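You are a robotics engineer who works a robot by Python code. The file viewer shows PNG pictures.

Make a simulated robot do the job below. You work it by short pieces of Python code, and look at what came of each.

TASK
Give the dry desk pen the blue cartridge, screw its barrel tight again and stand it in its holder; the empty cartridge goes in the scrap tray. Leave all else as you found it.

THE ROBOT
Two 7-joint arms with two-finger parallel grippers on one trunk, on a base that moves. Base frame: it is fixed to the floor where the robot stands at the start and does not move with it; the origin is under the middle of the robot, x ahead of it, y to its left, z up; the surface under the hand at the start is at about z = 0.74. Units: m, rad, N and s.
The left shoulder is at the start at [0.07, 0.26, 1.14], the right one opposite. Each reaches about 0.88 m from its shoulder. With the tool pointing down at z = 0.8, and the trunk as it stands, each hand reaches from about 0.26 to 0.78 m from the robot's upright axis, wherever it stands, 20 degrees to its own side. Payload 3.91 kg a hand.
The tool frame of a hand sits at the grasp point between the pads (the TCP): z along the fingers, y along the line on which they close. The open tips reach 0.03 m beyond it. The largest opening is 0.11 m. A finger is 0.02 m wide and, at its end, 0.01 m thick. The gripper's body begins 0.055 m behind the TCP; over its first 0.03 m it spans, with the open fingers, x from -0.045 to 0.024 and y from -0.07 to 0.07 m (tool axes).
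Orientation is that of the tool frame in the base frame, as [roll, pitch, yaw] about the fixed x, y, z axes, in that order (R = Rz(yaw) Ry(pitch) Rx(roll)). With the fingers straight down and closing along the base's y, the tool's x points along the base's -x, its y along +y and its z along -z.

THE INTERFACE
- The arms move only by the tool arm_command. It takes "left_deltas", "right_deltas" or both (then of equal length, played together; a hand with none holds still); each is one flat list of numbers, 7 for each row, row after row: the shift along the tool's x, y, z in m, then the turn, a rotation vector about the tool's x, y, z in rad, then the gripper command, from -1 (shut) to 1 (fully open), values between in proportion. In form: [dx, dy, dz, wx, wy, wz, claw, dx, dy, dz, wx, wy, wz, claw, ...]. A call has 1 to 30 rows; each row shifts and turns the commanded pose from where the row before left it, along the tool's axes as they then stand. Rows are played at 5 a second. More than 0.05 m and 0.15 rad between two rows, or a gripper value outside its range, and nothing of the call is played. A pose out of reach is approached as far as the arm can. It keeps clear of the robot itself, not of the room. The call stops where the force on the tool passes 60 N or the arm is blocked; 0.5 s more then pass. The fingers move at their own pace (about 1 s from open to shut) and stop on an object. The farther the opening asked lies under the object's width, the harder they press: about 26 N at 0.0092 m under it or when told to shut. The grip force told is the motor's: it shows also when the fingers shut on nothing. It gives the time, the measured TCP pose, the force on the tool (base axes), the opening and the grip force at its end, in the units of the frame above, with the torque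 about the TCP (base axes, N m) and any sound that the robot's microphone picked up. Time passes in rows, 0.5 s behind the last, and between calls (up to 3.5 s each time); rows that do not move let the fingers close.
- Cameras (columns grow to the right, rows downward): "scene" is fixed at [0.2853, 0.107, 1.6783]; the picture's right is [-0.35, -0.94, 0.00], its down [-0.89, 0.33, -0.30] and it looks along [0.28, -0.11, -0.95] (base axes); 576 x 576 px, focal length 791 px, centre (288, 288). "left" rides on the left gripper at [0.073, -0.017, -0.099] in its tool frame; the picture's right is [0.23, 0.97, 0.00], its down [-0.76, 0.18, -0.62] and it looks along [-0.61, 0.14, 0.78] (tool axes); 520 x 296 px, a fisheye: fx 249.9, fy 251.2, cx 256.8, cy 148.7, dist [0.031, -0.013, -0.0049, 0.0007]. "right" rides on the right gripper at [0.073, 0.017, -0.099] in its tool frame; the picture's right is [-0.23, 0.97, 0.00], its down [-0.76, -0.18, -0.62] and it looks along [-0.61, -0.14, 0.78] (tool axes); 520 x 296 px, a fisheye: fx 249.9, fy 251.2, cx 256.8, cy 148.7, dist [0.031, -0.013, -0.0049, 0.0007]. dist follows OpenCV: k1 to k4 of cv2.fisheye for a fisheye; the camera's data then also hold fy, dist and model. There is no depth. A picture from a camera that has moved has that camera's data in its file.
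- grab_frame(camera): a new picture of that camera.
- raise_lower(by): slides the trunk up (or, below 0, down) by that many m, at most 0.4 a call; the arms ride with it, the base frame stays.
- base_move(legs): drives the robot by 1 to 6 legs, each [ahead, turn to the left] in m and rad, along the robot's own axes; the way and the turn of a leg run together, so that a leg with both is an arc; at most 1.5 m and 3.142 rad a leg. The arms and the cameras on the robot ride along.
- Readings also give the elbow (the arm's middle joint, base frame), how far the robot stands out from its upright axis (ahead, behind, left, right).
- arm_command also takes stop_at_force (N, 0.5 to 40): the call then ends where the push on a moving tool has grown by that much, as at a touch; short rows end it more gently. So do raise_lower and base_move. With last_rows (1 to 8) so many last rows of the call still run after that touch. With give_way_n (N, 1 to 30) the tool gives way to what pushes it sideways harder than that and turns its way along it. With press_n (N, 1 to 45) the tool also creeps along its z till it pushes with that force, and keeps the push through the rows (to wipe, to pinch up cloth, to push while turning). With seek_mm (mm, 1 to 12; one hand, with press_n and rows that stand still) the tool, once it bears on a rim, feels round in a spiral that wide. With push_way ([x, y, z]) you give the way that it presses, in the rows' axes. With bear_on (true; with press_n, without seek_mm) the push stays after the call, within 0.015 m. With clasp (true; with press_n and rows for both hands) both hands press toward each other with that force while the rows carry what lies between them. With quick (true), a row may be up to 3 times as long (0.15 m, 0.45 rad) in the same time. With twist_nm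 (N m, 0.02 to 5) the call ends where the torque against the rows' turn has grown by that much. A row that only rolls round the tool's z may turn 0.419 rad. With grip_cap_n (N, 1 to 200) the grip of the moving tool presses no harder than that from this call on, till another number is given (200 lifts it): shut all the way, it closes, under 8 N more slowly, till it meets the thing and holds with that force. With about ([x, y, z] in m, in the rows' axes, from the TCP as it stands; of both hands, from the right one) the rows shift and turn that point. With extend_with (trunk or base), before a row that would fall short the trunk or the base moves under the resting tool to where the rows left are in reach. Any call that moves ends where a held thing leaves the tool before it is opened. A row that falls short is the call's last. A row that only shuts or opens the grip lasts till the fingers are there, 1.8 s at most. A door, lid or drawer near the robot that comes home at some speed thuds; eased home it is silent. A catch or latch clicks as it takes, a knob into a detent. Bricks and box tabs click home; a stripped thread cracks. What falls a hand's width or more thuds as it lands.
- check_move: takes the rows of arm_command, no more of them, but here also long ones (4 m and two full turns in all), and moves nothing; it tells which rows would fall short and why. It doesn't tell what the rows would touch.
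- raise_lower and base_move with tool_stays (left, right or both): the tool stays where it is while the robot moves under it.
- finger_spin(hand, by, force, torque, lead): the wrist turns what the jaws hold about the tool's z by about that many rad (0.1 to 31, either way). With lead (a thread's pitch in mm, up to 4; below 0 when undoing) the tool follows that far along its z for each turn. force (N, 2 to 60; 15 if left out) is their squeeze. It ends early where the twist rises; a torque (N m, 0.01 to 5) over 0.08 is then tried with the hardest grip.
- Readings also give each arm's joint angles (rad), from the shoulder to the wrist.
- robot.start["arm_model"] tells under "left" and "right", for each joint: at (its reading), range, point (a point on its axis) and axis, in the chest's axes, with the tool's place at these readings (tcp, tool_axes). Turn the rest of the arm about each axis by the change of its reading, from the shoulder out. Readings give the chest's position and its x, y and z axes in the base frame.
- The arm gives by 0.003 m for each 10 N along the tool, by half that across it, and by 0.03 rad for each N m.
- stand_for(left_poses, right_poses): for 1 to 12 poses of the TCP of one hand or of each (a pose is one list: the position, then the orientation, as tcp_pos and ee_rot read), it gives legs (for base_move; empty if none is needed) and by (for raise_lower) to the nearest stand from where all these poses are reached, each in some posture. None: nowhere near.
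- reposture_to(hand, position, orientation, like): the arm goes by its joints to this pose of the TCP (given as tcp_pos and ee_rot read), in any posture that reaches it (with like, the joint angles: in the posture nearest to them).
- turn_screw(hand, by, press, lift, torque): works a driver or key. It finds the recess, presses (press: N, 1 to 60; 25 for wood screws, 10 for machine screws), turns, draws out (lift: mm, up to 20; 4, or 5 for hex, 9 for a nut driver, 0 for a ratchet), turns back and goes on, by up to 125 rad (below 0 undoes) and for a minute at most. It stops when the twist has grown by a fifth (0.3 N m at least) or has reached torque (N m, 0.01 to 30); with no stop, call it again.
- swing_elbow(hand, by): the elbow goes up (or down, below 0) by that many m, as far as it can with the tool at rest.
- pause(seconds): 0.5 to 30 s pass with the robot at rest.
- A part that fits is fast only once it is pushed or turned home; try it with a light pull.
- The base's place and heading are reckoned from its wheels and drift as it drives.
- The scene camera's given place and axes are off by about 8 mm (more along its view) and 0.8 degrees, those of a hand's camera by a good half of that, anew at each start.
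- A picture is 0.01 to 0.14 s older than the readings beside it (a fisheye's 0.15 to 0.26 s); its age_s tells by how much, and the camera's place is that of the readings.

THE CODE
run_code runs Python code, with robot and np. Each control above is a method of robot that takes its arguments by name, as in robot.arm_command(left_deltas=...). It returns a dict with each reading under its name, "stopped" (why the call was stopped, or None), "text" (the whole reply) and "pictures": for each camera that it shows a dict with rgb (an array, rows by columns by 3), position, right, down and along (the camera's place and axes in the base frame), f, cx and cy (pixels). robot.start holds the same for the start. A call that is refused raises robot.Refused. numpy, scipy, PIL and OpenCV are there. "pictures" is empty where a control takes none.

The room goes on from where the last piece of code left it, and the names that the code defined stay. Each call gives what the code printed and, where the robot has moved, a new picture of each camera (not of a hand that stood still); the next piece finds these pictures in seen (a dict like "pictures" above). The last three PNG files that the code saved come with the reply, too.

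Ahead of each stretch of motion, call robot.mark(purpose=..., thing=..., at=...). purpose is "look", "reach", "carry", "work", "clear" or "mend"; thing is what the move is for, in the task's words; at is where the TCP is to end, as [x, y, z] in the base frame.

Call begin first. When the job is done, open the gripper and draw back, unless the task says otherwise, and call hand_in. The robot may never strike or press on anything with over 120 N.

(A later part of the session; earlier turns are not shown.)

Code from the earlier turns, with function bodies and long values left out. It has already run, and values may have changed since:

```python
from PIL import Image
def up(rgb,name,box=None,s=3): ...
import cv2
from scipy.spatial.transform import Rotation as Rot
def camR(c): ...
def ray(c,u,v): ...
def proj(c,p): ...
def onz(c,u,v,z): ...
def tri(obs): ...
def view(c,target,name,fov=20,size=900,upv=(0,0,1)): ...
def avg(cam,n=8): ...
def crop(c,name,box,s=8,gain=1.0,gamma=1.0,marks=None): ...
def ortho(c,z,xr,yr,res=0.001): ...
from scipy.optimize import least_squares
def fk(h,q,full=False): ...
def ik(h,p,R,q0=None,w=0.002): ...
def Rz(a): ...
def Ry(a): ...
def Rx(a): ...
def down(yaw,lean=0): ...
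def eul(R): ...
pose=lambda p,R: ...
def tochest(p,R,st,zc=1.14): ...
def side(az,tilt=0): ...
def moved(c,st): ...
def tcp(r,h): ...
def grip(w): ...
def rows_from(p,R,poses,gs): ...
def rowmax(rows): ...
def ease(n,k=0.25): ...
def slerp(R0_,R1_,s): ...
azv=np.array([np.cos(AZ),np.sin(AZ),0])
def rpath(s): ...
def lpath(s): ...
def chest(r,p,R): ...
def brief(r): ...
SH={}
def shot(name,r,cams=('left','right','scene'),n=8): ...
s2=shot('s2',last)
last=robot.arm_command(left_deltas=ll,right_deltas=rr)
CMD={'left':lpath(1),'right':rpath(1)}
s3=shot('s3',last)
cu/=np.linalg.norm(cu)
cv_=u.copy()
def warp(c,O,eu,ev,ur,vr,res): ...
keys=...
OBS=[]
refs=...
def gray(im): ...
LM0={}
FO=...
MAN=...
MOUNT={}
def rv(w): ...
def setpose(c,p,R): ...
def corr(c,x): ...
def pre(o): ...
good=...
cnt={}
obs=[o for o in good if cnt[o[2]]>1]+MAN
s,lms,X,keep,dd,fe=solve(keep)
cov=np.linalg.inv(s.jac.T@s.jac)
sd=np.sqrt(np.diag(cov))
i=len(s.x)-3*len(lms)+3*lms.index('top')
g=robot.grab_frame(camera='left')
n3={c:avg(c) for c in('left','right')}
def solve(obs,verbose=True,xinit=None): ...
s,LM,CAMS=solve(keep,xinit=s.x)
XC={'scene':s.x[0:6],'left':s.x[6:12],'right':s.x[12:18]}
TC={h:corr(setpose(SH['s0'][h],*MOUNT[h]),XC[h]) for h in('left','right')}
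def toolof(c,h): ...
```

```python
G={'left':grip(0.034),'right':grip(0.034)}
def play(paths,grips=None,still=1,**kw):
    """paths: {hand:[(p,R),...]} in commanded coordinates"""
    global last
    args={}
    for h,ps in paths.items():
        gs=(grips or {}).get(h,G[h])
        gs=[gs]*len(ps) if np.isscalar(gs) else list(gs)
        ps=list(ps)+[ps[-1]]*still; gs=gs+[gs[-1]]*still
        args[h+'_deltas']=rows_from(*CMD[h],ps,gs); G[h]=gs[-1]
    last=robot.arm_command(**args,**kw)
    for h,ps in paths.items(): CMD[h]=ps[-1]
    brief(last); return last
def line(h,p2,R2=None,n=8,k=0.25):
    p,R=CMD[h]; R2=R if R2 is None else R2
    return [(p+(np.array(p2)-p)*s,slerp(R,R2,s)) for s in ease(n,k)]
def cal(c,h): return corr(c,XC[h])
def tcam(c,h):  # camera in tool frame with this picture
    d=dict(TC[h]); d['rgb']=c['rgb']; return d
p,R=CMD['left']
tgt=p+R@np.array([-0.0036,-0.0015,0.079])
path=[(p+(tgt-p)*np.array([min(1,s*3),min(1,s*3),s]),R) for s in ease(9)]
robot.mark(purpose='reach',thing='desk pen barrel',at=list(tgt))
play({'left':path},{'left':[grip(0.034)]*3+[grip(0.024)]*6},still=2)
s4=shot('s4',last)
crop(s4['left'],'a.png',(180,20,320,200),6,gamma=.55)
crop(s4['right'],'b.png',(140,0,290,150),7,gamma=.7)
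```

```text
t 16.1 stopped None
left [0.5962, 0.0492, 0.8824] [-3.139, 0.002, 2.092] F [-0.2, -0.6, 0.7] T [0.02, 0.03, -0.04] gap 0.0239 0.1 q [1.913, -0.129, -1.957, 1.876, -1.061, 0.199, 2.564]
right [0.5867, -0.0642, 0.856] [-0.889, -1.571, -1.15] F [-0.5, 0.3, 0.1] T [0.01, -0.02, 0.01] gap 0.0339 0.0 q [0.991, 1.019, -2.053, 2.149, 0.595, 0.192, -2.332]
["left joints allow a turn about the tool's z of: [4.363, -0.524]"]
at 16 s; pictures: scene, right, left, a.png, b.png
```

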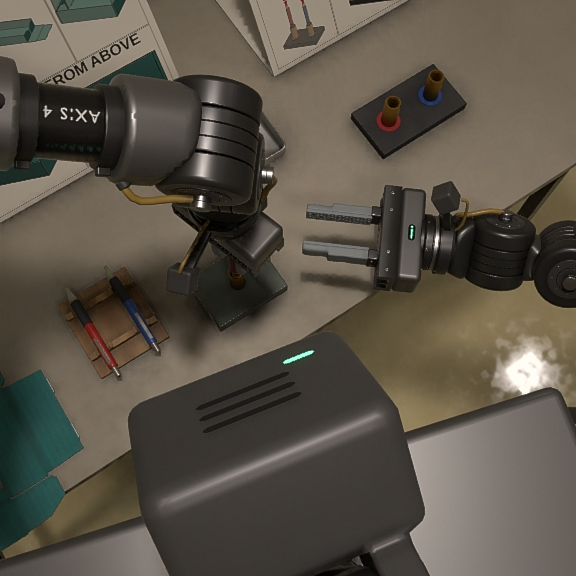

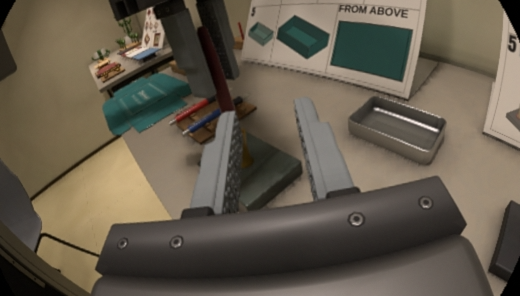

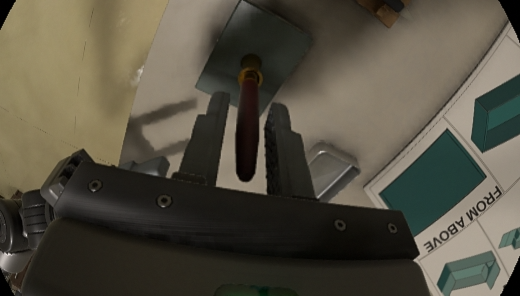

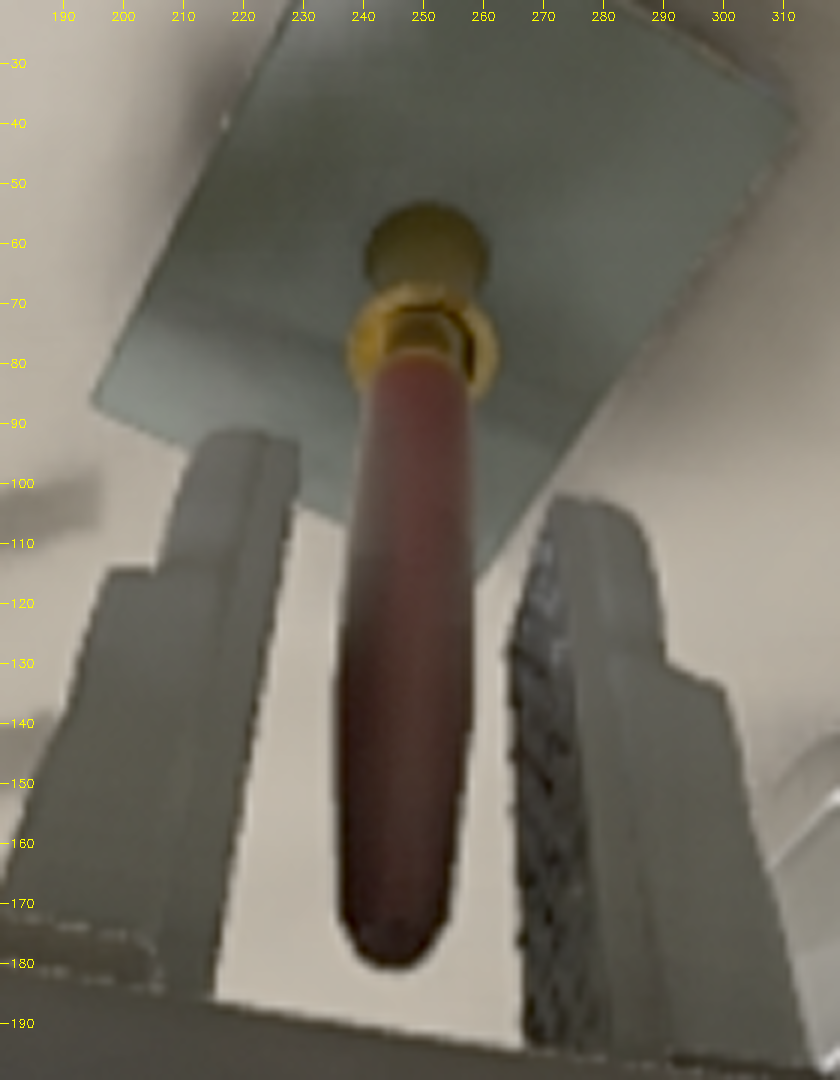

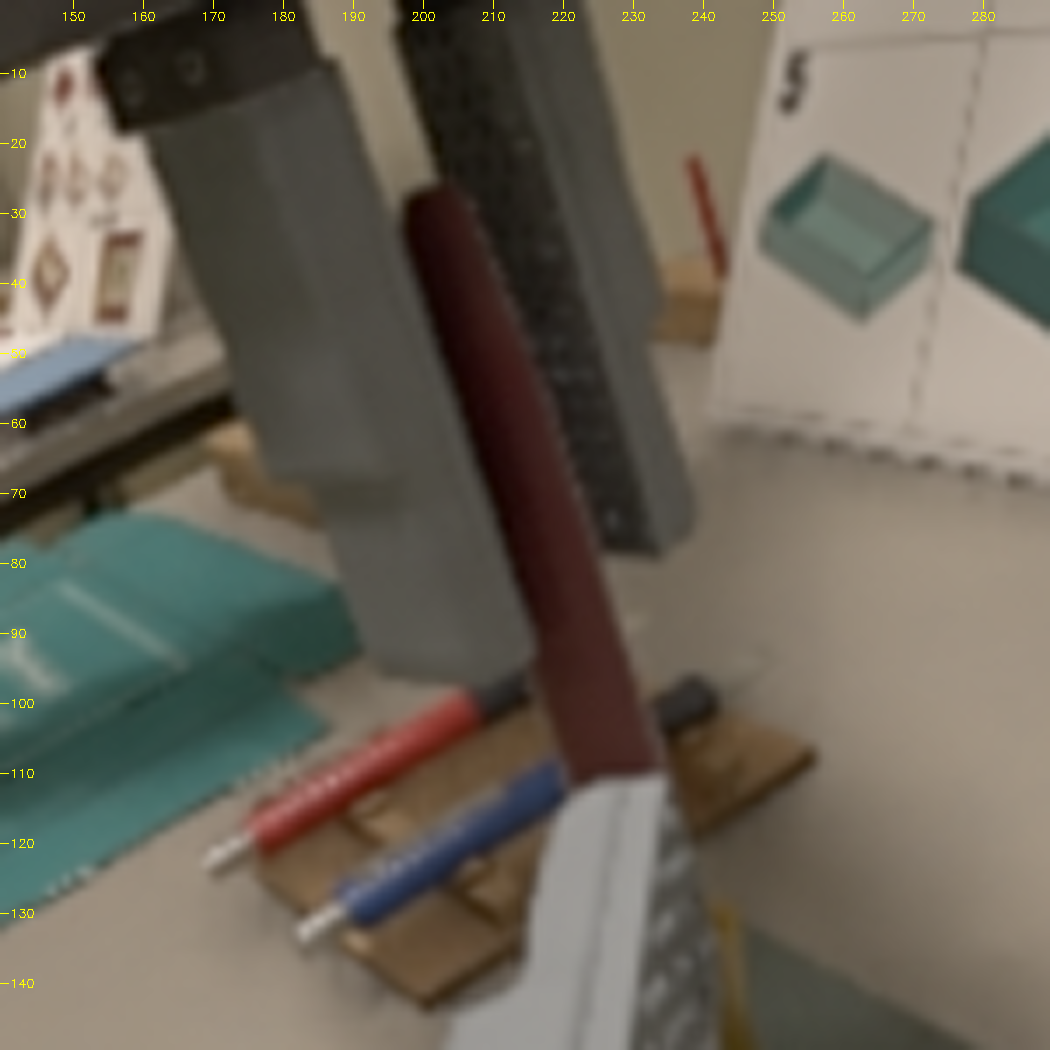

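```python
keep+=[('s4','left','top',244.8,174.8,1.0),('s4','left','rim',250.1,78.5,.4),('s4','left','foot',250.6,62.8,.5),('s4','left','Hb',194.5,86.5,.7),('s4','left','Hc',312.8,38.5,1.0)]
FO+=[('left',.0239,-1,1,229.3,92.8),('left',.0239,1,1,271.8,101.5),('left',.0239,1,-1,263.7,127.5)]
def cardmatch(k,names=None):
    c=cal(SH[k[0]][k[1]],k[1]); out=[]
    for nm in [n for d in refs.values() for n in d]:
        if nm not in LM or (names and nm not in names): continue
        rk=[r for r in refs if nm in refs[r]][0]
        T,_=warp(CAMS[rk],LM[nm],cu,cv_,(-0.013,0.0135),(-0.0135,0.013),0.001); I,_=warp(c,LM[nm],cu,cv_,(-0.019,0.0195),(-0.0195,0.019),0.001)
        if (I.mean(2)<3).any(): continue
        M=cv2.matchTemplate(gray(I),gray(T),cv2.TM_CCOEFF_NORMED); j,i=np.unravel_index(np.argmax(M),M.shape)
        if M[j,i]<0.96 or min(i,j)<2 or max(i,j)>10: continue
        di=0.5*(M[j,i-1]-M[j,i+1])/(M[j,i-1]-2*M[j,i]+M[j,i+1]); dj=0.5*(M[j-1,i]-M[j+1,i])/(M[j-1,i]-2*M[j,i]+M[j+1,i])
        uv=proj(c,LM[nm]+(i+di-6)*0.001*cu-(j+dj-6)*0.001*cv_); out.append((k[0],k[1],nm,uv[0],uv[1],0.4))
    print(k,[o[2] for o in out]); return out
keep+=cardmatch(('s4','left'))
LM0.update(LM)
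def refit():
    global s,LM,CAMS,XC,TC
    s,LM,CAMS=solve(keep,xinit=s.x)
    XC={'scene':s.x[0:6],'left':s.x[6:12],'right':s.x[12:18]}
    TC={h:corr(setpose(SH['s0'][h],*MOUNT[h]),XC[h]) for h in('left','right')}
refit()
p,R=toolof(CAMS[('s4','left')],'left'); print(p,eul(R),CMD['left'][0]); print([R.T@(LM[l]-p) for l in('top','rim','foot')],[LM[l] for l in('top','rim','foot')])
pts=[p+R@np.array([x,y,s.x[21]]) for x in(-.0096,.0096) for y in(-.0125,.0125)]+[p+R@np.array([0,0,z]) for z in(-0.025,0,.03)]
cr=dict(CAMS[('s3','right')]);cr['rgb']=s4['right']['rgb']
crop(cr,'b.png',(170,10,260,120),10,gamma=.6,marks=proj(cr,pts))
```

```text
('s4', 'left') ['G1', 'G2', 'G4', 'B3', 'B4', 'E', 'T4b']
[[-0.0023 -0.0059 -0.0124  0.0073  0.0114 -0.0067]
 [ 0.0064  0.0025 -0.0078 -0.0045  0.0034 -0.0019]
 [-0.0068 -0.0028 -0.0036 -0.0024  0.0046 -0.0038]
 [ 0.0008  0.0011 -0.0017  0.029   0.0097  0.001 ]] {('left', 0.0239): np.float64(0.0004), ('left', 0.0339): np.float64(0.0053), ('left', 0.0698): np.float64(0.0052), ('left', 0.1101): np.float64(0.0), ('right', 0.0339): np.float64(-0.0002), ('right', 0.0698): np.float64(-0.0004), ('right', 0.1099): np.float64(0.0)}
{('s0', 'scene'): 0.16, ('s0', 'right'): 0.2, ('s1', 'left'): 0.21, ('s1', 'right'): 0.11, ('s2', 'left'): 0.2, ('s2', 'right'): 0.21, ('s3', 'left'): 0.19, ('s3', 'right'): 0.18, ('s0', 'left'): 0.16, ('s4', 'left'): 0.21}
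[[[0.1, -0.7], [-0.0, 0.6], [0.2, 0.4], [-0.4, 0.6], [0.0, -0.0], [-0.3, 1.4], [0.1, -0.1], [-0.2, -0.6], [0.2, 0.2], [0.3, -0.0], [0.0, -1.4], [0.0, 0.1], [-0.1, 0.2], [0.1, -0.1]], [[0.1, 0.3], [0.1, -0.3], [0.1, 0.0], [-0.0, 0.1], [-0.2, -0.3], [0.3, -0.8], [0.2, -0.2], [-0.3, 0.1], [-0.2, 0.5]]]
[0.5958 0.0491 0.8816] [-3.1413  0.0017  2.0912] [0.5945 0.0511 0.881 ]
[array([-0.0005,  0.0007, -0.0261]), array([-0.0004,  0.0006,  0.0832]), array([-0.0007,  0.0006,  0.1205])] [array([0.5966, 0.049 , 0.9077]), array([0.5966, 0.0489, 0.7984]), array([0.5967, 0.0485, 0.7611])]
at 16 s; pictures: b.png
```

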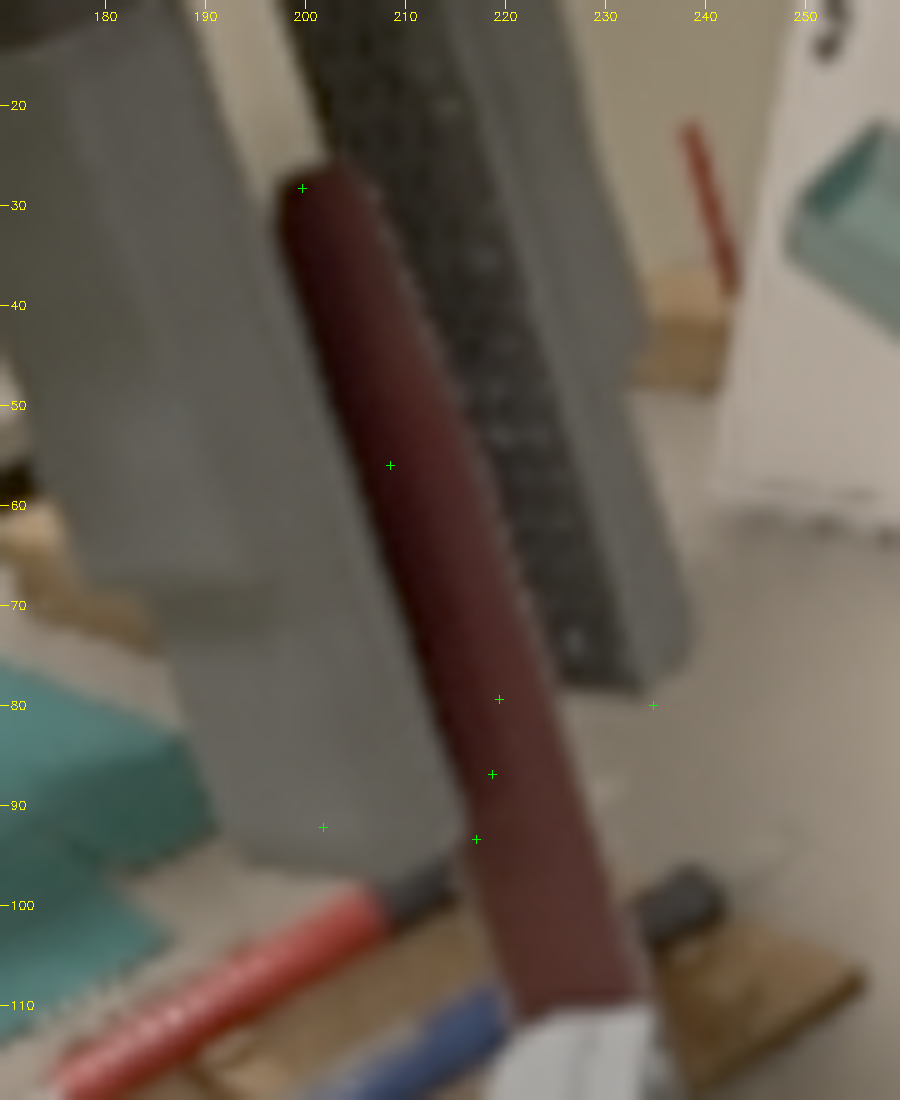

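```python
def onaxis(c,u,v,p0,d=np.array([0,0,1.])):
    r_=ray(c,u,v); A=np.array([d,-r_]).T; t=np.linalg.lstsq(A,c['position']-p0,rcond=None)[0]
    q=p0+d*t[0]; return q,q-(c['position']+r_*t[1])
print('band',onaxis(CAMS[('s2','right')],308.3,115.3,LM['rim']))
OFFL=p-CMD['left'][0]; pr,Rr=toolof(CAMS[('s3','right')],'right'); OFFR=pr-CMD['right'][0]; print(OFFL,OFFR)
p,R=CMD['left']; p1=p+R@np.array([-0.0004,0.0006,0])
HOLD=(p1.copy(),R.copy())
robot.mark(purpose='reach',thing='desk pen barrel',at=list(p1))
play({'left':[(p1,R),(p1,R)]},{'left':[G['left'],-1]},still=0,grip_cap_n=15)
print(last['left_finger_gap'],last['left_grip_force'])
```

```text
band (array([0.5966, 0.0489, 0.8129]), array([0.0004, 0.0001, 0.    ]))
[ 0.0013 -0.0021  0.0006] [0.0011 0.0007 0.0007]
t 17.4 stopped None
left [0.597, 0.0509, 0.8813] [-3.141, 0.001, 2.092] F [0.7, -0.7, 0.1] T [0.01, -0.01, 0.02] gap 0.0129 15.6 q [1.913, -0.127, -1.958, 1.873, -1.063, 0.201, 2.56]
right [0.5866, -0.0643, 0.856] [-0.871, -1.567, -1.166] F [0.9, 0.7, 0.3] T [0.03, 0.0, 0.03] gap 0.0339 0.1 q [0.991, 1.019, -2.053, 2.147, 0.595, 0.192, -2.332]
["left joints allow a turn about the tool's z of: [4.363, -0.524]"]
0.0129 15.6
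at 17 s; pictures: scene, left
```

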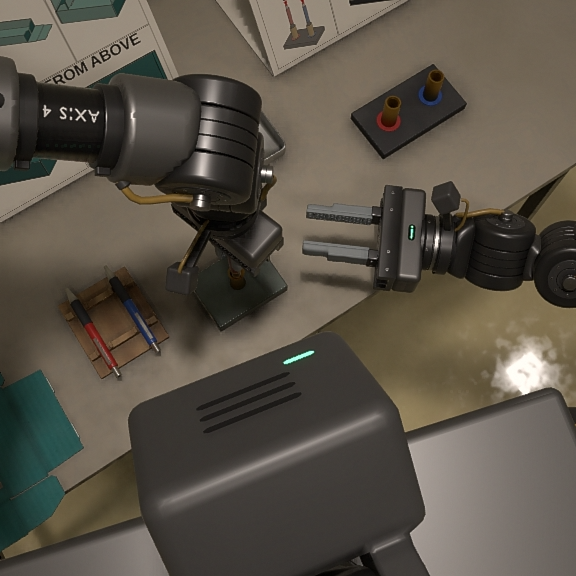

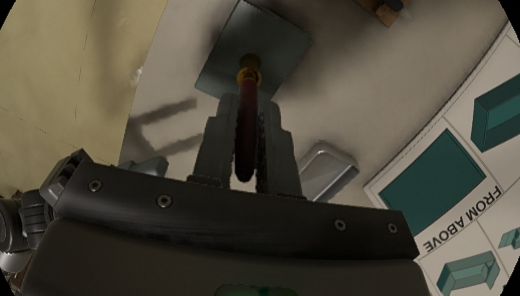

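```python
from scipy.interpolate import CubicSpline, PchipInterpolator
def bez(ctrl,s):
    P=[np.array(c,float) for c in ctrl]
    while len(P)>1: P=[(1-s)*a_+s*b_ for a_,b_ in zip(P[:-1],P[1:])]
    return P[0]
def along(pts,n,k=0.2,rad=0.015):
    """polyline with rounded corners, resampled with easing"""
    pts=[np.array(q,float) for q in pts]; dense=[pts[0]]
    rads=rad if not np.isscalar(rad) else [rad]*len(pts)
    for i in range(1,len(pts)-1):
        a_,b_,c_=pts[i-1],pts[i],pts[i+1]; r1=min(rads[i-1],np.linalg.norm(a_-b_)*(0.5 if i>1 else 1)); r2=min(rads[i-1],np.linalg.norm(c_-b_)*(0.5 if i<len(pts)-2 else 1))
        dense+=[bez([b_+(a_-b_)/np.linalg.norm(a_-b_)*r1,b_,b_+(c_-b_)/np.linalg.norm(c_-b_)*r2],t) for t in np.linspace(0,1,15)]
    dense.append(pts[-1]); dense=np.array(dense); L=np.r_[0,np.cumsum(np.linalg.norm(np.diff(dense,axis=0),axis=1)+1e-12)]
    return [np.array([np.interp(s_*L[-1],L,dense[:,j]) for j in range(3)]) for s_ in ease(n,k)]
Wp=pr+0.01*azv
d=np.r_[Wp[:2]-LM['rim'][:2],0.056]
p,R=CMD['left']; tgt=p+d
pts=along([p,p+[0,0,0.066],tgt+0.05*azv+[0,0,0.002],tgt],17,rad=[0.012,0.02])
robot.mark(purpose='carry',thing='desk pen',at=list(tgt))
play({'left':[(q,R) for q in pts]},still=1)
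s5=shot('s5',last)
crop(s5['left'],'a.png',(170,0,400,160),6,gamma=.55)
crop(s5['right'],'b.png',(200,40,340,220),6,gamma=.6)
crop(s5['scene'],'c.png',(205,240,275,310),12,gamma=.6)
```

```text
t 21.3 stopped None
left [0.5918, -0.0529, 0.938] [3.141, 0.003, 2.091] F [-0.2, -0.1, -0.5] T [0.0, -0.03, 0.03] gap 0.0124 14.9 q [2.023, -0.361, -1.88, 1.545, -1.1, 0.431, 2.519]
right [0.5867, -0.0642, 0.856] [-1.028, -1.567, -1.009] F [0.4, 0.4, 0.8] T [0.02, -0.01, -0.02] gap 0.0339 0.1 q [0.993, 1.019, -2.053, 2.149, 0.595, 0.192, -2.332]
["left joints allow a turn about the tool's z of: [0.349, -0.524]"]
at 21 s; pictures: scene, right, left, a.png, b.png, c.png
```

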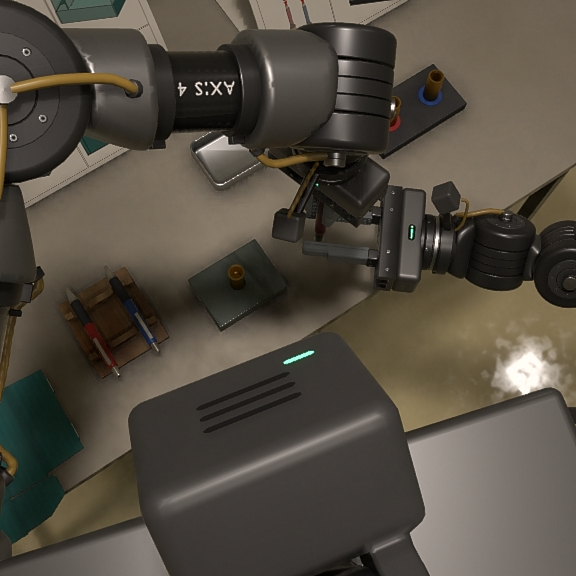

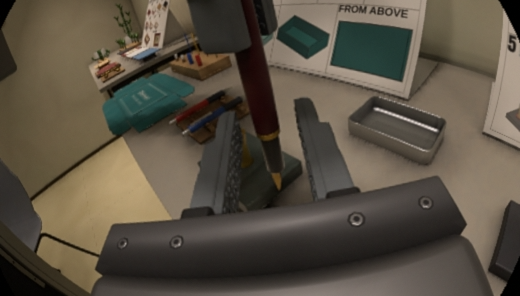

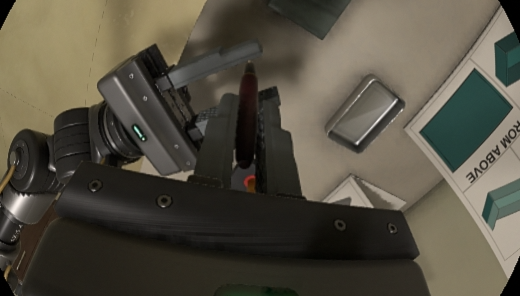

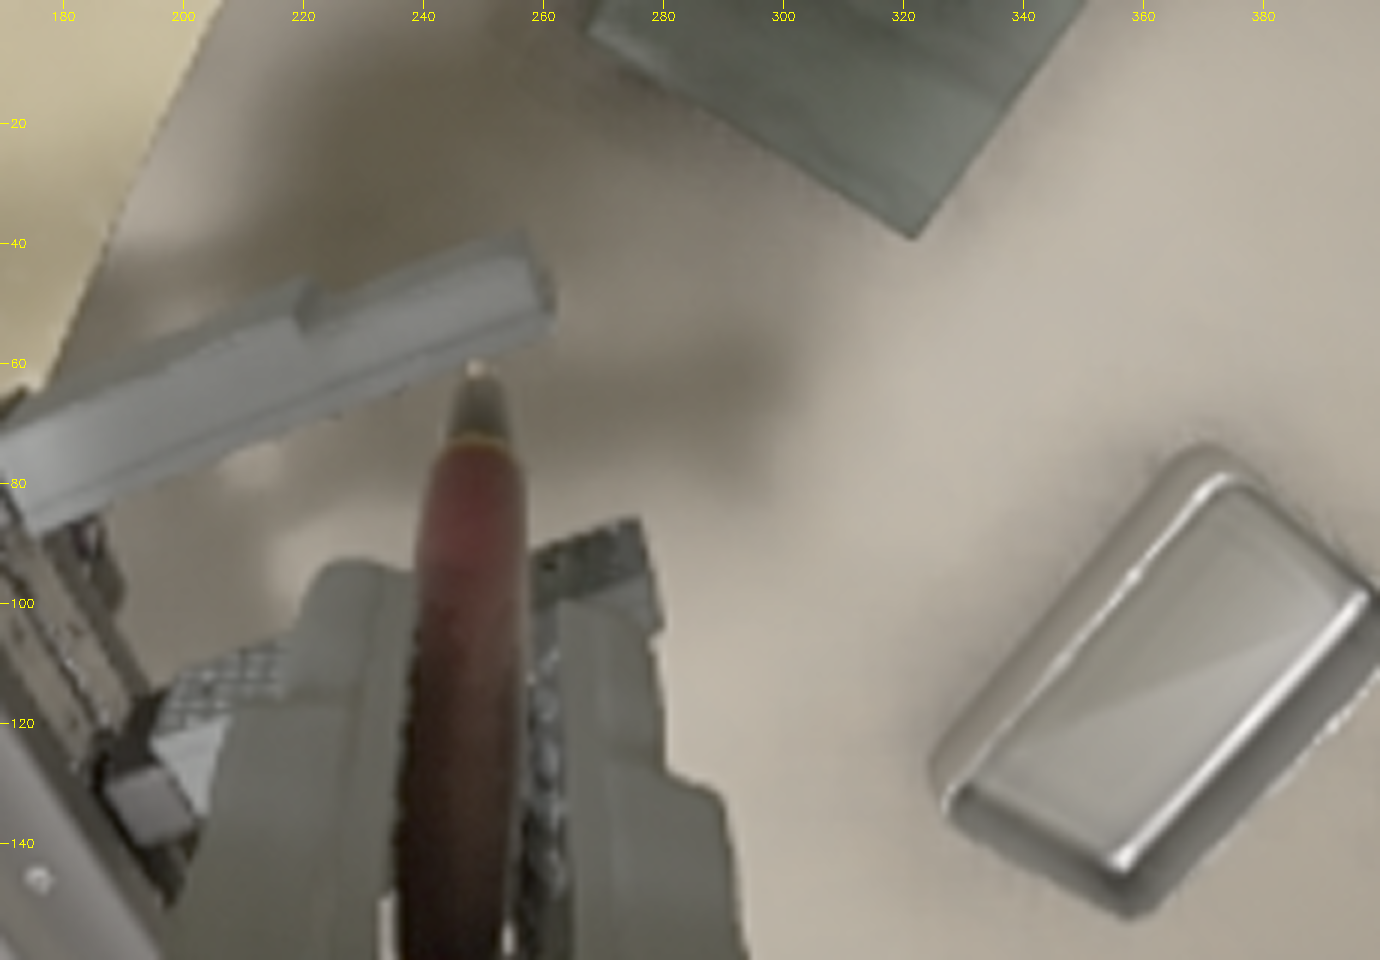

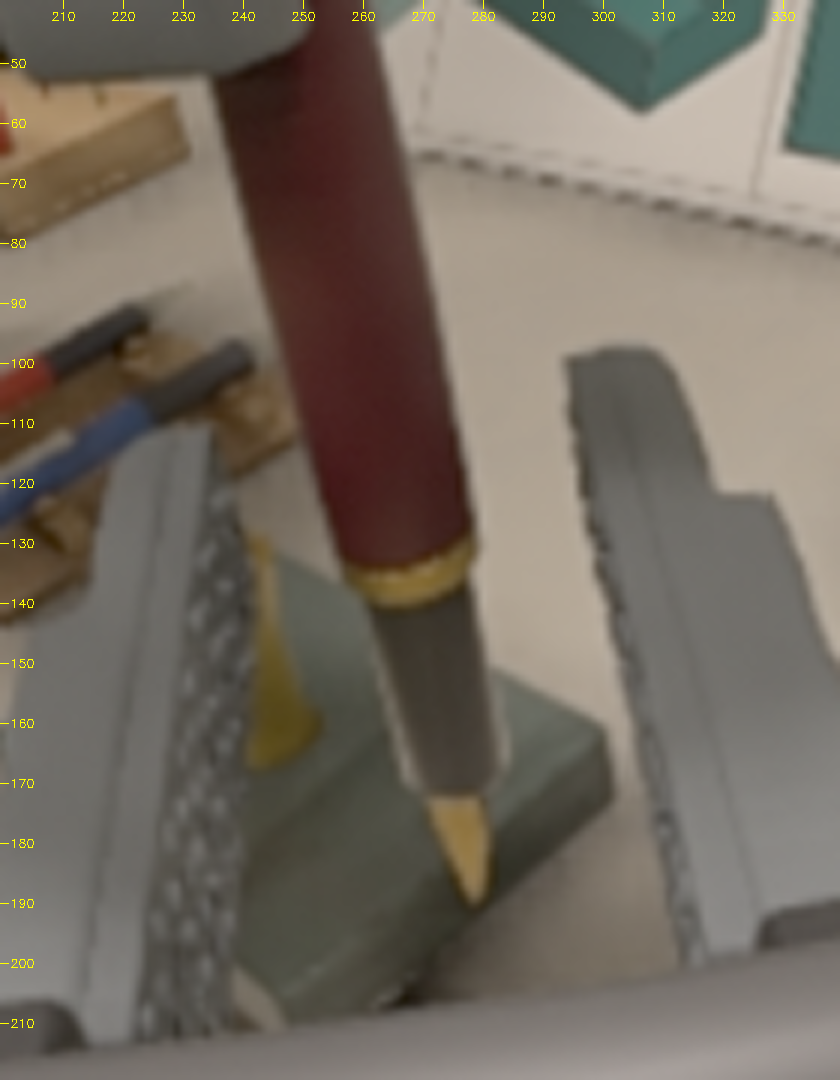

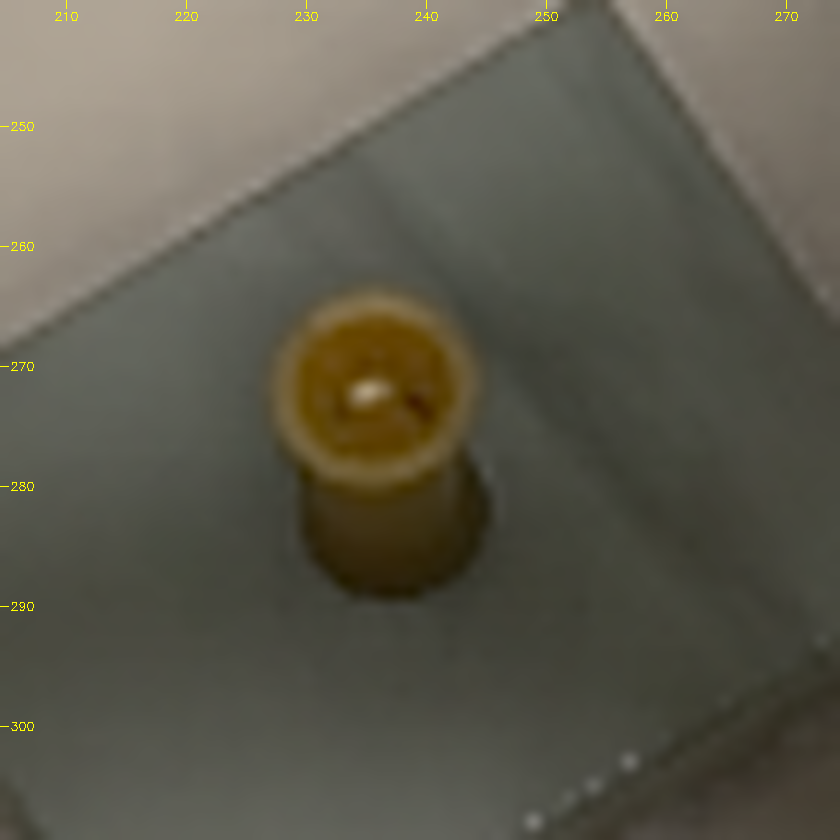

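```python
for ang in (0.4,-0.4):
    print(robot.check_move(left_deltas=[0,0,0,0,0,ang,-1]*(12 if ang>0 else 3))['text'])
cr=dict(CAMS[('s3','right')]);cr['rgb']=s5['right']['rgb']
for nm,uv in dict(bandc=(267.3,131.3),secend=(275.5,167.5),nib=(278.8,190.5),barrel=(253.5,70),sec=(271.8,152)).items():
    q,e=onaxis(cr,*uv,Wp); print(nm,q,Rr.T@(q-pr),Rr.T@e)
def cyl(c,p0,rad,z0,z1,d=np.array([0,0,1.]),n=5):
    out=[]
    for z in np.linspace(z0,z1,n):
        q=p0+d*(z-p0[2])/d[2]; v=q-c['position']; sdir=np.cross(v,d); sdir/=np.linalg.norm(sdir); out+=[q+sdir*rad,q-sdir*rad]
    return out
def ring(p0,rad,z,n=12): return [np.array([p0[0]+rad*np.cos(t),p0[1]+rad*np.sin(t),z]) for t in np.arange(n)*2*np.pi/n]
crop(cr,'b.png',(225,45,315,200),7,gamma=.6,marks=proj(cr,cyl(cr,Wp,0.0063,0.875,0.905)+cyl(cr,Wp,0.005,0.842,0.862)+ring(Wp,0.006,0.869)))
cs=CAMS[('s0','scene')]; dd_=np.linalg.norm(cs['position']-LM['rim'])/791.3; print('mm/px',dd_*1000)
```

```text
every row is in reach
left hand would fall short: row 2, 3 (row 2: joint 5, 7 at its end (1 is at the shoulder); short by 0.002 m and 0.157 rad; another posture of the arm reaches the last pose; with extend_with the robot looks for a place from which the rows are in reach)
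bandc [ 0.5911 -0.0543  0.8593] [0.0036 0.0001 0.01  ] [ 0.     -0.0003 -0.    ]
secend [ 0.5911 -0.0543  0.8324] [-0.0233  0.      0.01  ] [ 0. -0. -0.]
nib [ 0.5911 -0.0543  0.8117] [-0.0441 -0.      0.0099] [-0.      0.0013  0.0002]
barrel [ 0.5911 -0.0543  0.8945] [0.0388 0.0001 0.0101] [ 0.     -0.0009 -0.0001]
sec [ 0.5911 -0.0543  0.8447] [-0.011  0.     0.01 ] [ 0. -0. -0.]
mm/px 1.196980174142347
at 21 s; pictures: scene, b.png
```

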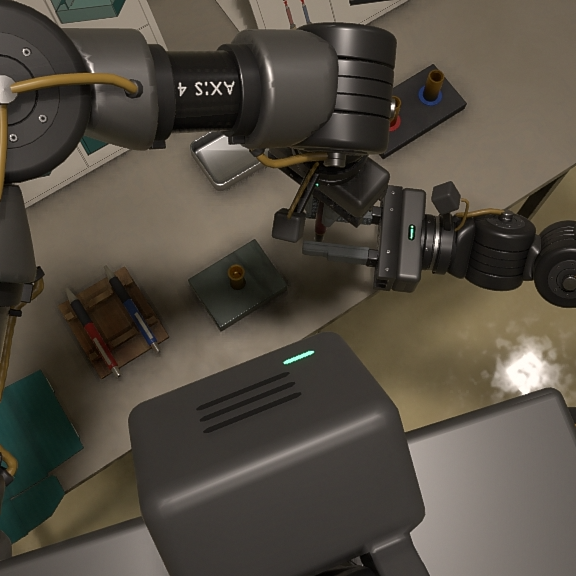

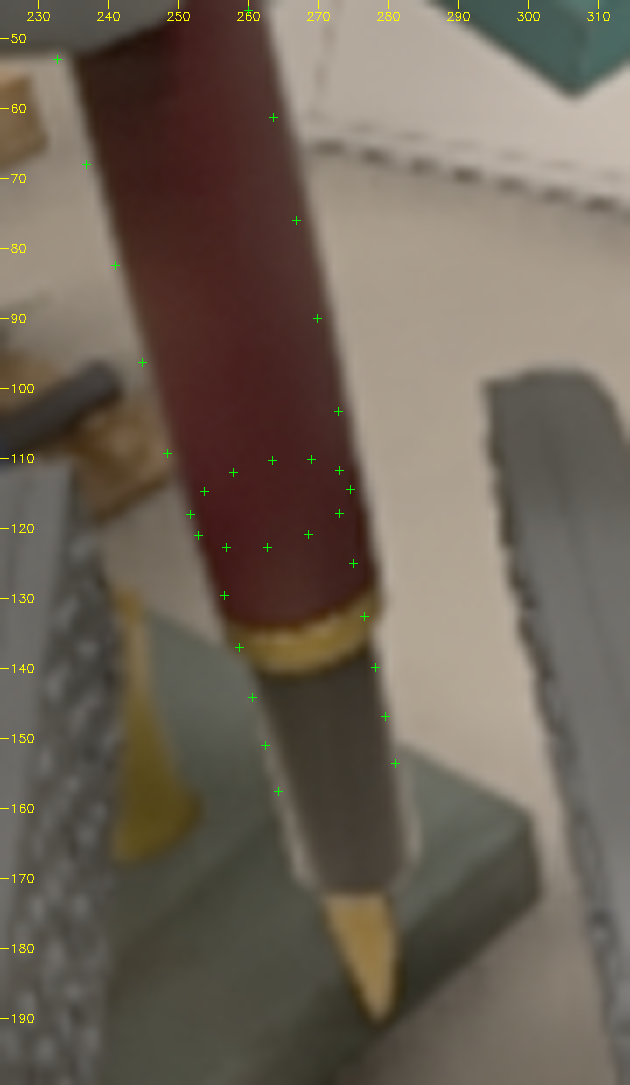

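```python
from scipy.ndimage import map_coordinates
def strip(c,p0,z0,z1,hw=0.012,res=0.0001,d=np.array([0,0,1.])):
    """resample picture on the plane through the axis that faces the camera"""
    v=p0-c['position']; sdir=np.cross(v,d); sdir/=np.linalg.norm(sdir)
    zs=np.arange(z1,z0,-res); ws=np.arange(-hw,hw+res/2,res)
    pts=p0+((zs-p0[2])/d[2])[:,None,None]*d+ws[None,:,None]*sdir
    uv=proj(c,pts).astype(np.float32)
    return cv2.remap(c['rgb'].astype(np.float32),uv[...,0],uv[...,1],cv2.INTER_CUBIC),zs,ws,sdir
def stripimg(c,p0,z0,z1,hw=0.012,res=0.0001,gamma=.55,d=np.array([0,0,1.])):
    im,zs,ws,sd=strip(c,p0,z0,z1,hw,res,d)
    im=np.ascontiguousarray((255*(np.clip(im,0,255)/255)**gamma).astype(np.uint8))
    for z in np.arange(np.ceil(z0*100)/100,z1,0.01):
        r_=int(round((z1-z)/res)); cv2.line(im,(0,r_),(8,r_),(255,255,0),1); cv2.putText(im,'%.2f'%z,(9,r_+4),0,.35,(255,255,0),1)
    for w in(-0.005,0,0.005):
        im[::8,int(round((w+hw)/res))]=(0,255,0) if w==0 else (0,255,255)
    return im
def withrgb(c,src): d=dict(c); d['rgb']=src['rgb']; return d
cl5=cal(s5['left'],'left')
ims=[stripimg(withrgb(CAMS[('s3','right')],s3['right']),LM['top'],0.755,0.915,res=0.00013),
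 stripimg(withrgb(CAMS[('s2','right')],s2['right']),LM['top'],0.755,0.915,res=0.00013),
 stripimg(withrgb(CAMS[('s4','left')],s4['left']),LM['top'],0.755,0.915,res=0.00013),
 stripimg(cr,Wp,0.811,0.971,res=0.00013),stripimg(cl5,Wp,0.811,0.971,res=0.00013)]
m=min(i.shape[0] for i in ims); Image.fromarray(np.hstack([i[:m] for i in ims])).save('a.png')
print(toolof(cl5,'left')[0],Wp)
print(np.abs(seen['left']['rgb']-s5['left']['rgb'])[140:190,230:260].mean())
```

```text
[ 0.5918 -0.0534  0.9381] [ 0.5911 -0.0543  0.8557]
1.6763611111111112
at 21 s; pictures: a.png
```

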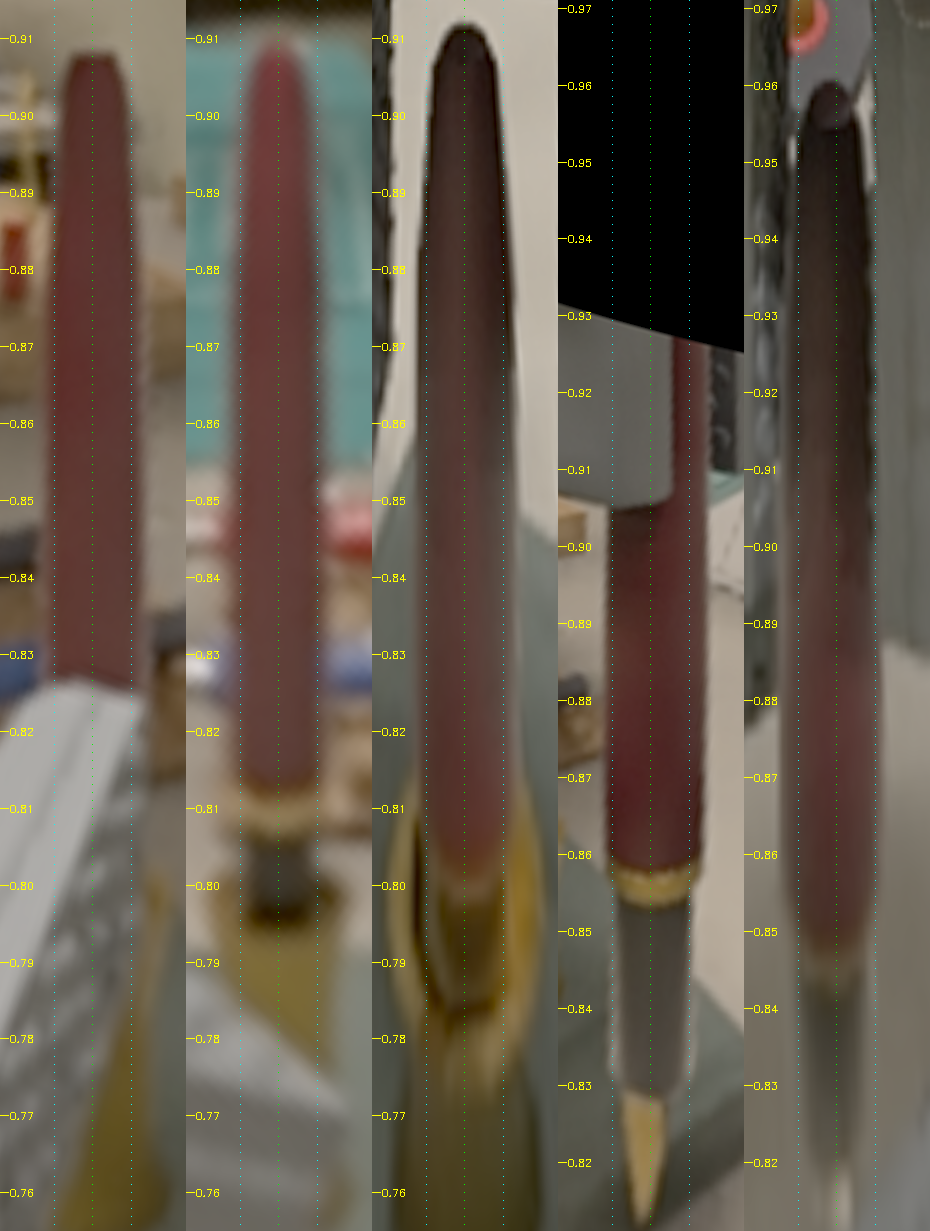

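```python
p,R=CMD['left']; tgt=p+[0,0,0.010]-0.0004*Rr[:,1]
robot.mark(purpose='reach',thing='desk pen section',at=list(CMD['right'][0]))
play({'left':line('left',tgt,n=3)+[(tgt,R)],'right':[CMD['right']]*4},{'right':[grip(0.026),grip(0.018),grip(0.018),grip(0.018)]},still=1)
s6=shot('s6',last)
cr=withrgb(CAMS[('s3','right')],s6['right']); cl=cal(s6['left'],'left')
print(cal(s6['right'],'right')['position'],cr['position'])
ims=[stripimg(cr,Wp,0.811,0.971,res=0.00013),stripimg(cl,Wp,0.811,0.971,res=0.00013)]
Image.fromarray(np.hstack(ims)).save('a.png')
for nm,uv in dict().items(): pass
crop(cr,'b.png',(225,45,315,200),7,gamma=.6,marks=proj(cr,[pr+Rr@np.array([x,y,0.01]) for x in(-.0097,.0097) for y in(-.0055,.0055)]))
```

```text
t 22.3 stopped None
left [0.5911, -0.0537, 0.9482] [3.141, 0.001, 2.091] F [0.3, -0.3, -0.1] T [0.01, 0.04, 0.0] gap 0.0124 14.9 q [2.04, -0.36, -1.864, 1.543, -1.11, 0.449, 2.517]
right [0.5868, -0.0646, 0.8558] [-0.954, -1.57, -1.087] F [-0.3, 0.2, 0.5] T [-0.01, -0.05, 0.0] gap 0.0177 0.1 q [0.991, 1.019, -2.053, 2.147, 0.595, 0.194, -2.33]
["left joints allow a turn about the tool's z of: [0.349, -0.524]", "right joints allow a turn about the tool's z of: [5.236, -0.698]"]
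[ 0.5518 -0.1582  0.9346] [ 0.5517 -0.1581  0.9349]
at 22 s; pictures: scene, right, left, a.png, b.png
```

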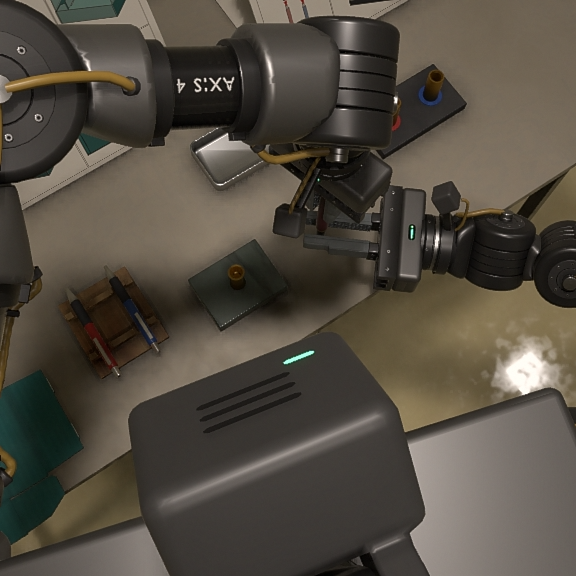

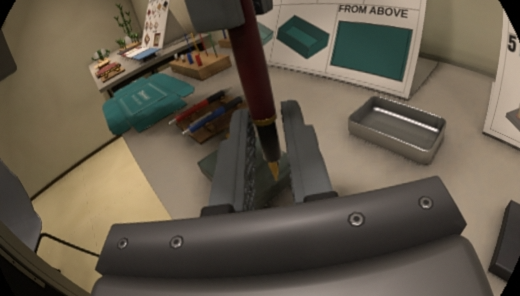

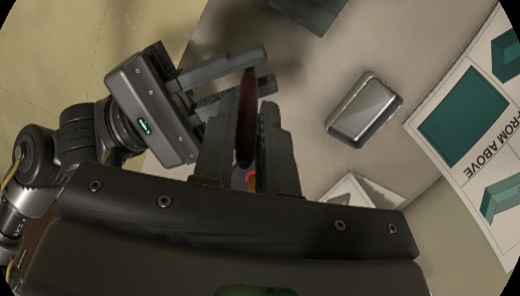

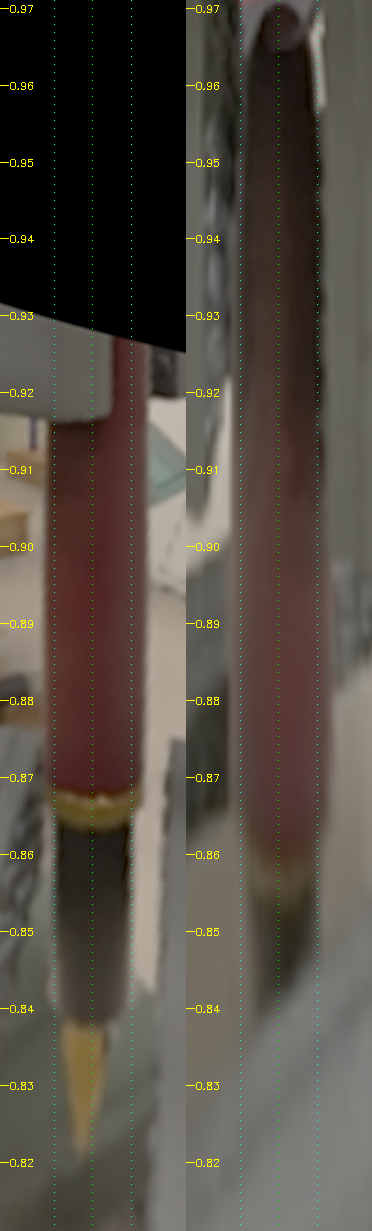

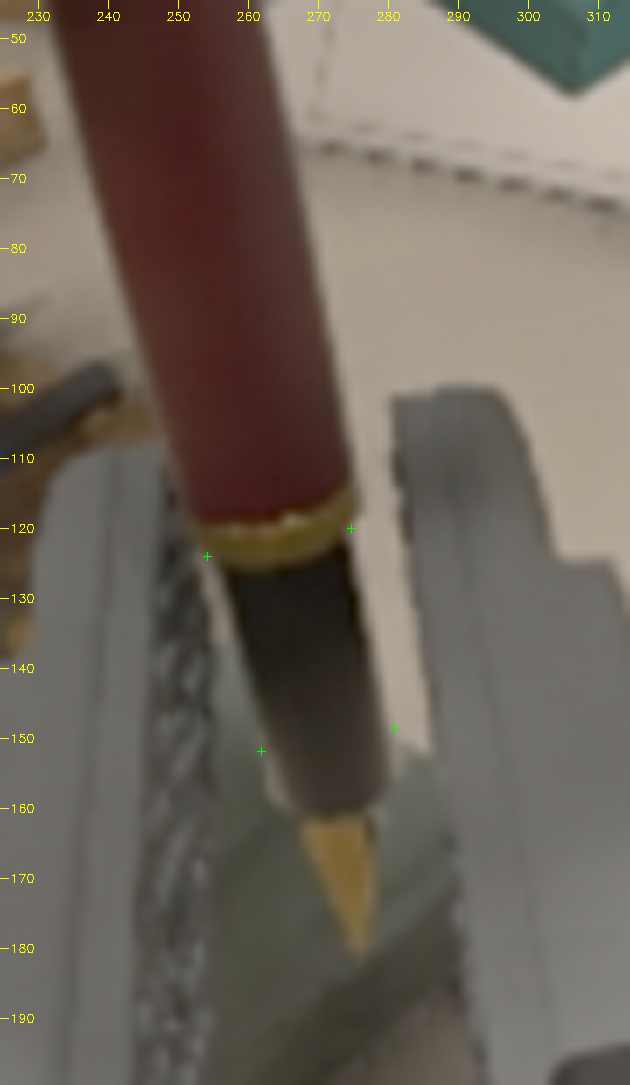

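```python
play({'right':[CMD['right']]},{'right':-1},still=1)
s7=shot('s7',last)
cr=withrgb(CAMS[('s3','right')],s7['right']); cl=cal(s7['left'],'left')
ims=[stripimg(cr,Wp,0.811,0.971,res=0.00013),stripimg(cl,Wp,0.811,0.971,res=0.00013)]
Image.fromarray(np.hstack(ims)).save('a.png')
```

```text
t 23.1 stopped None
left [0.5909, -0.0537, 0.948] [3.141, 0.003, 2.091] F [-0.6, 0.1, 0.0] T [-0.01, 0.0, -0.01] gap 0.0124 15.6 q [2.04, -0.358, -1.864, 1.543, -1.11, 0.449, 2.517]
right [0.5862, -0.0645, 0.8556] [-1.308, -1.568, -0.731] F [1.7, -1.1, 0.0] T [0.06, 0.04, 0.01] gap 0.0099 26.3 q [0.99, 1.019, -2.053, 2.149, 0.597, 0.192, -2.33]
["right joints allow a turn about the tool's z of: [5.236, -0.698]"]
at 23 s; pictures: scene, right, a.png
```

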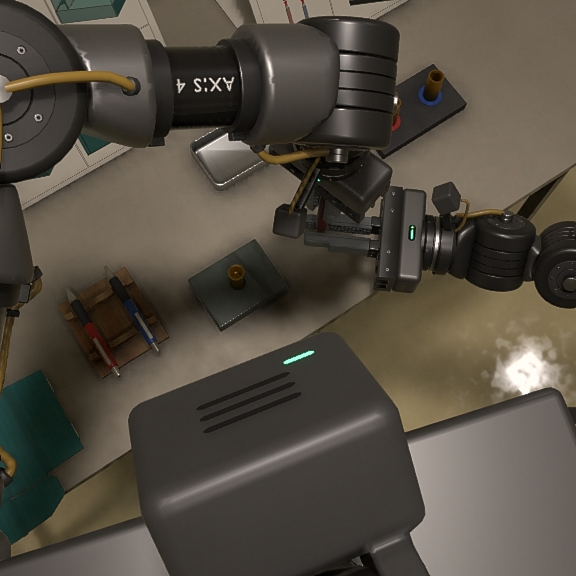

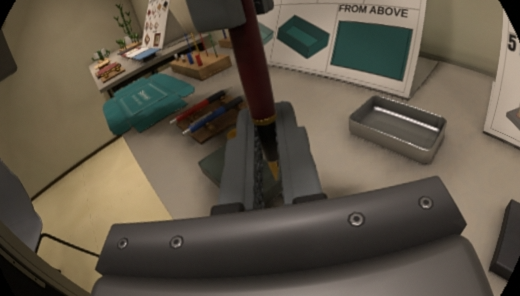

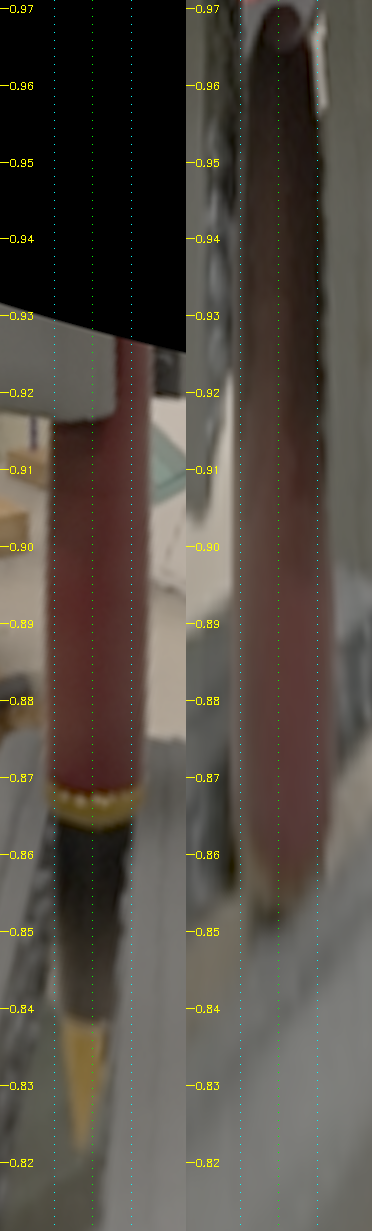

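```python
p,R=CMD['left']; tgt=p+[0,0,-0.015]
rows=[0,0,0,0,0,0,grip(0.022)]
ss=np.r_[0,ease(8,0.2)]
for a_,b_ in zip(ss[:-1],ss[1:]): rows+=[0,0,0,0,0,2.4*(b_-a_),grip(0.022)]
path=[(p,R)]+[(p+(tgt-p)*s_,R@Rz(2.4*s_)) for s_ in ease(18,0.1)]
print(rowmax(rows_from(p,R,path,[0]*len(path))))
robot.mark(purpose='work',thing='desk pen barrel',at=list(tgt))
play({'left':path},{'left':grip(0.022)},still=1)
s8=shot('s8',last)
cr=withrgb(CAMS[('s3','right')],s8['right']); cl=cal(s8['left'],'left')
ims=[stripimg(cr,Wp,0.811,0.971,res=0.00013),stripimg(cl,Wp,0.811,0.971,res=0.00013)]
Image.fromarray(np.hstack(ims)).save('a.png')
ax=[[0,0,z] for z in(-0.03,0,0.03,0.06)]
crop(s8['left'],'b.png',(190,50,310,205),7,gamma=.55,marks=proj(TC['left'],ax))
```

```text
(np.float64(0.0009), np.float64(0.1427), 19)
t 27.8 stopped None
left [0.5907, -0.053, 0.9331] [-3.141, 0.0, -0.308] F [0.4, -0.4, 0.7] T [-0.04, -0.02, -0.01] gap 0.0213 0.0 q [2.056, -0.379, -1.941, 1.557, -1.014, 0.457, 0.154]
right [0.5861, -0.0644, 0.8555] [-1.087, -1.57, -0.95] F [1.0, 0.9, -0.2] T [0.02, -0.03, 0.0] gap 0.0099 25.8 q [0.988, 1.019, -2.053, 2.147, 0.597, 0.194, -2.332]
["left joints allow a turn about the tool's z of: [0.0, -2.967]"]
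at 28 s; pictures: scene, right, left, a.png, b.png
```

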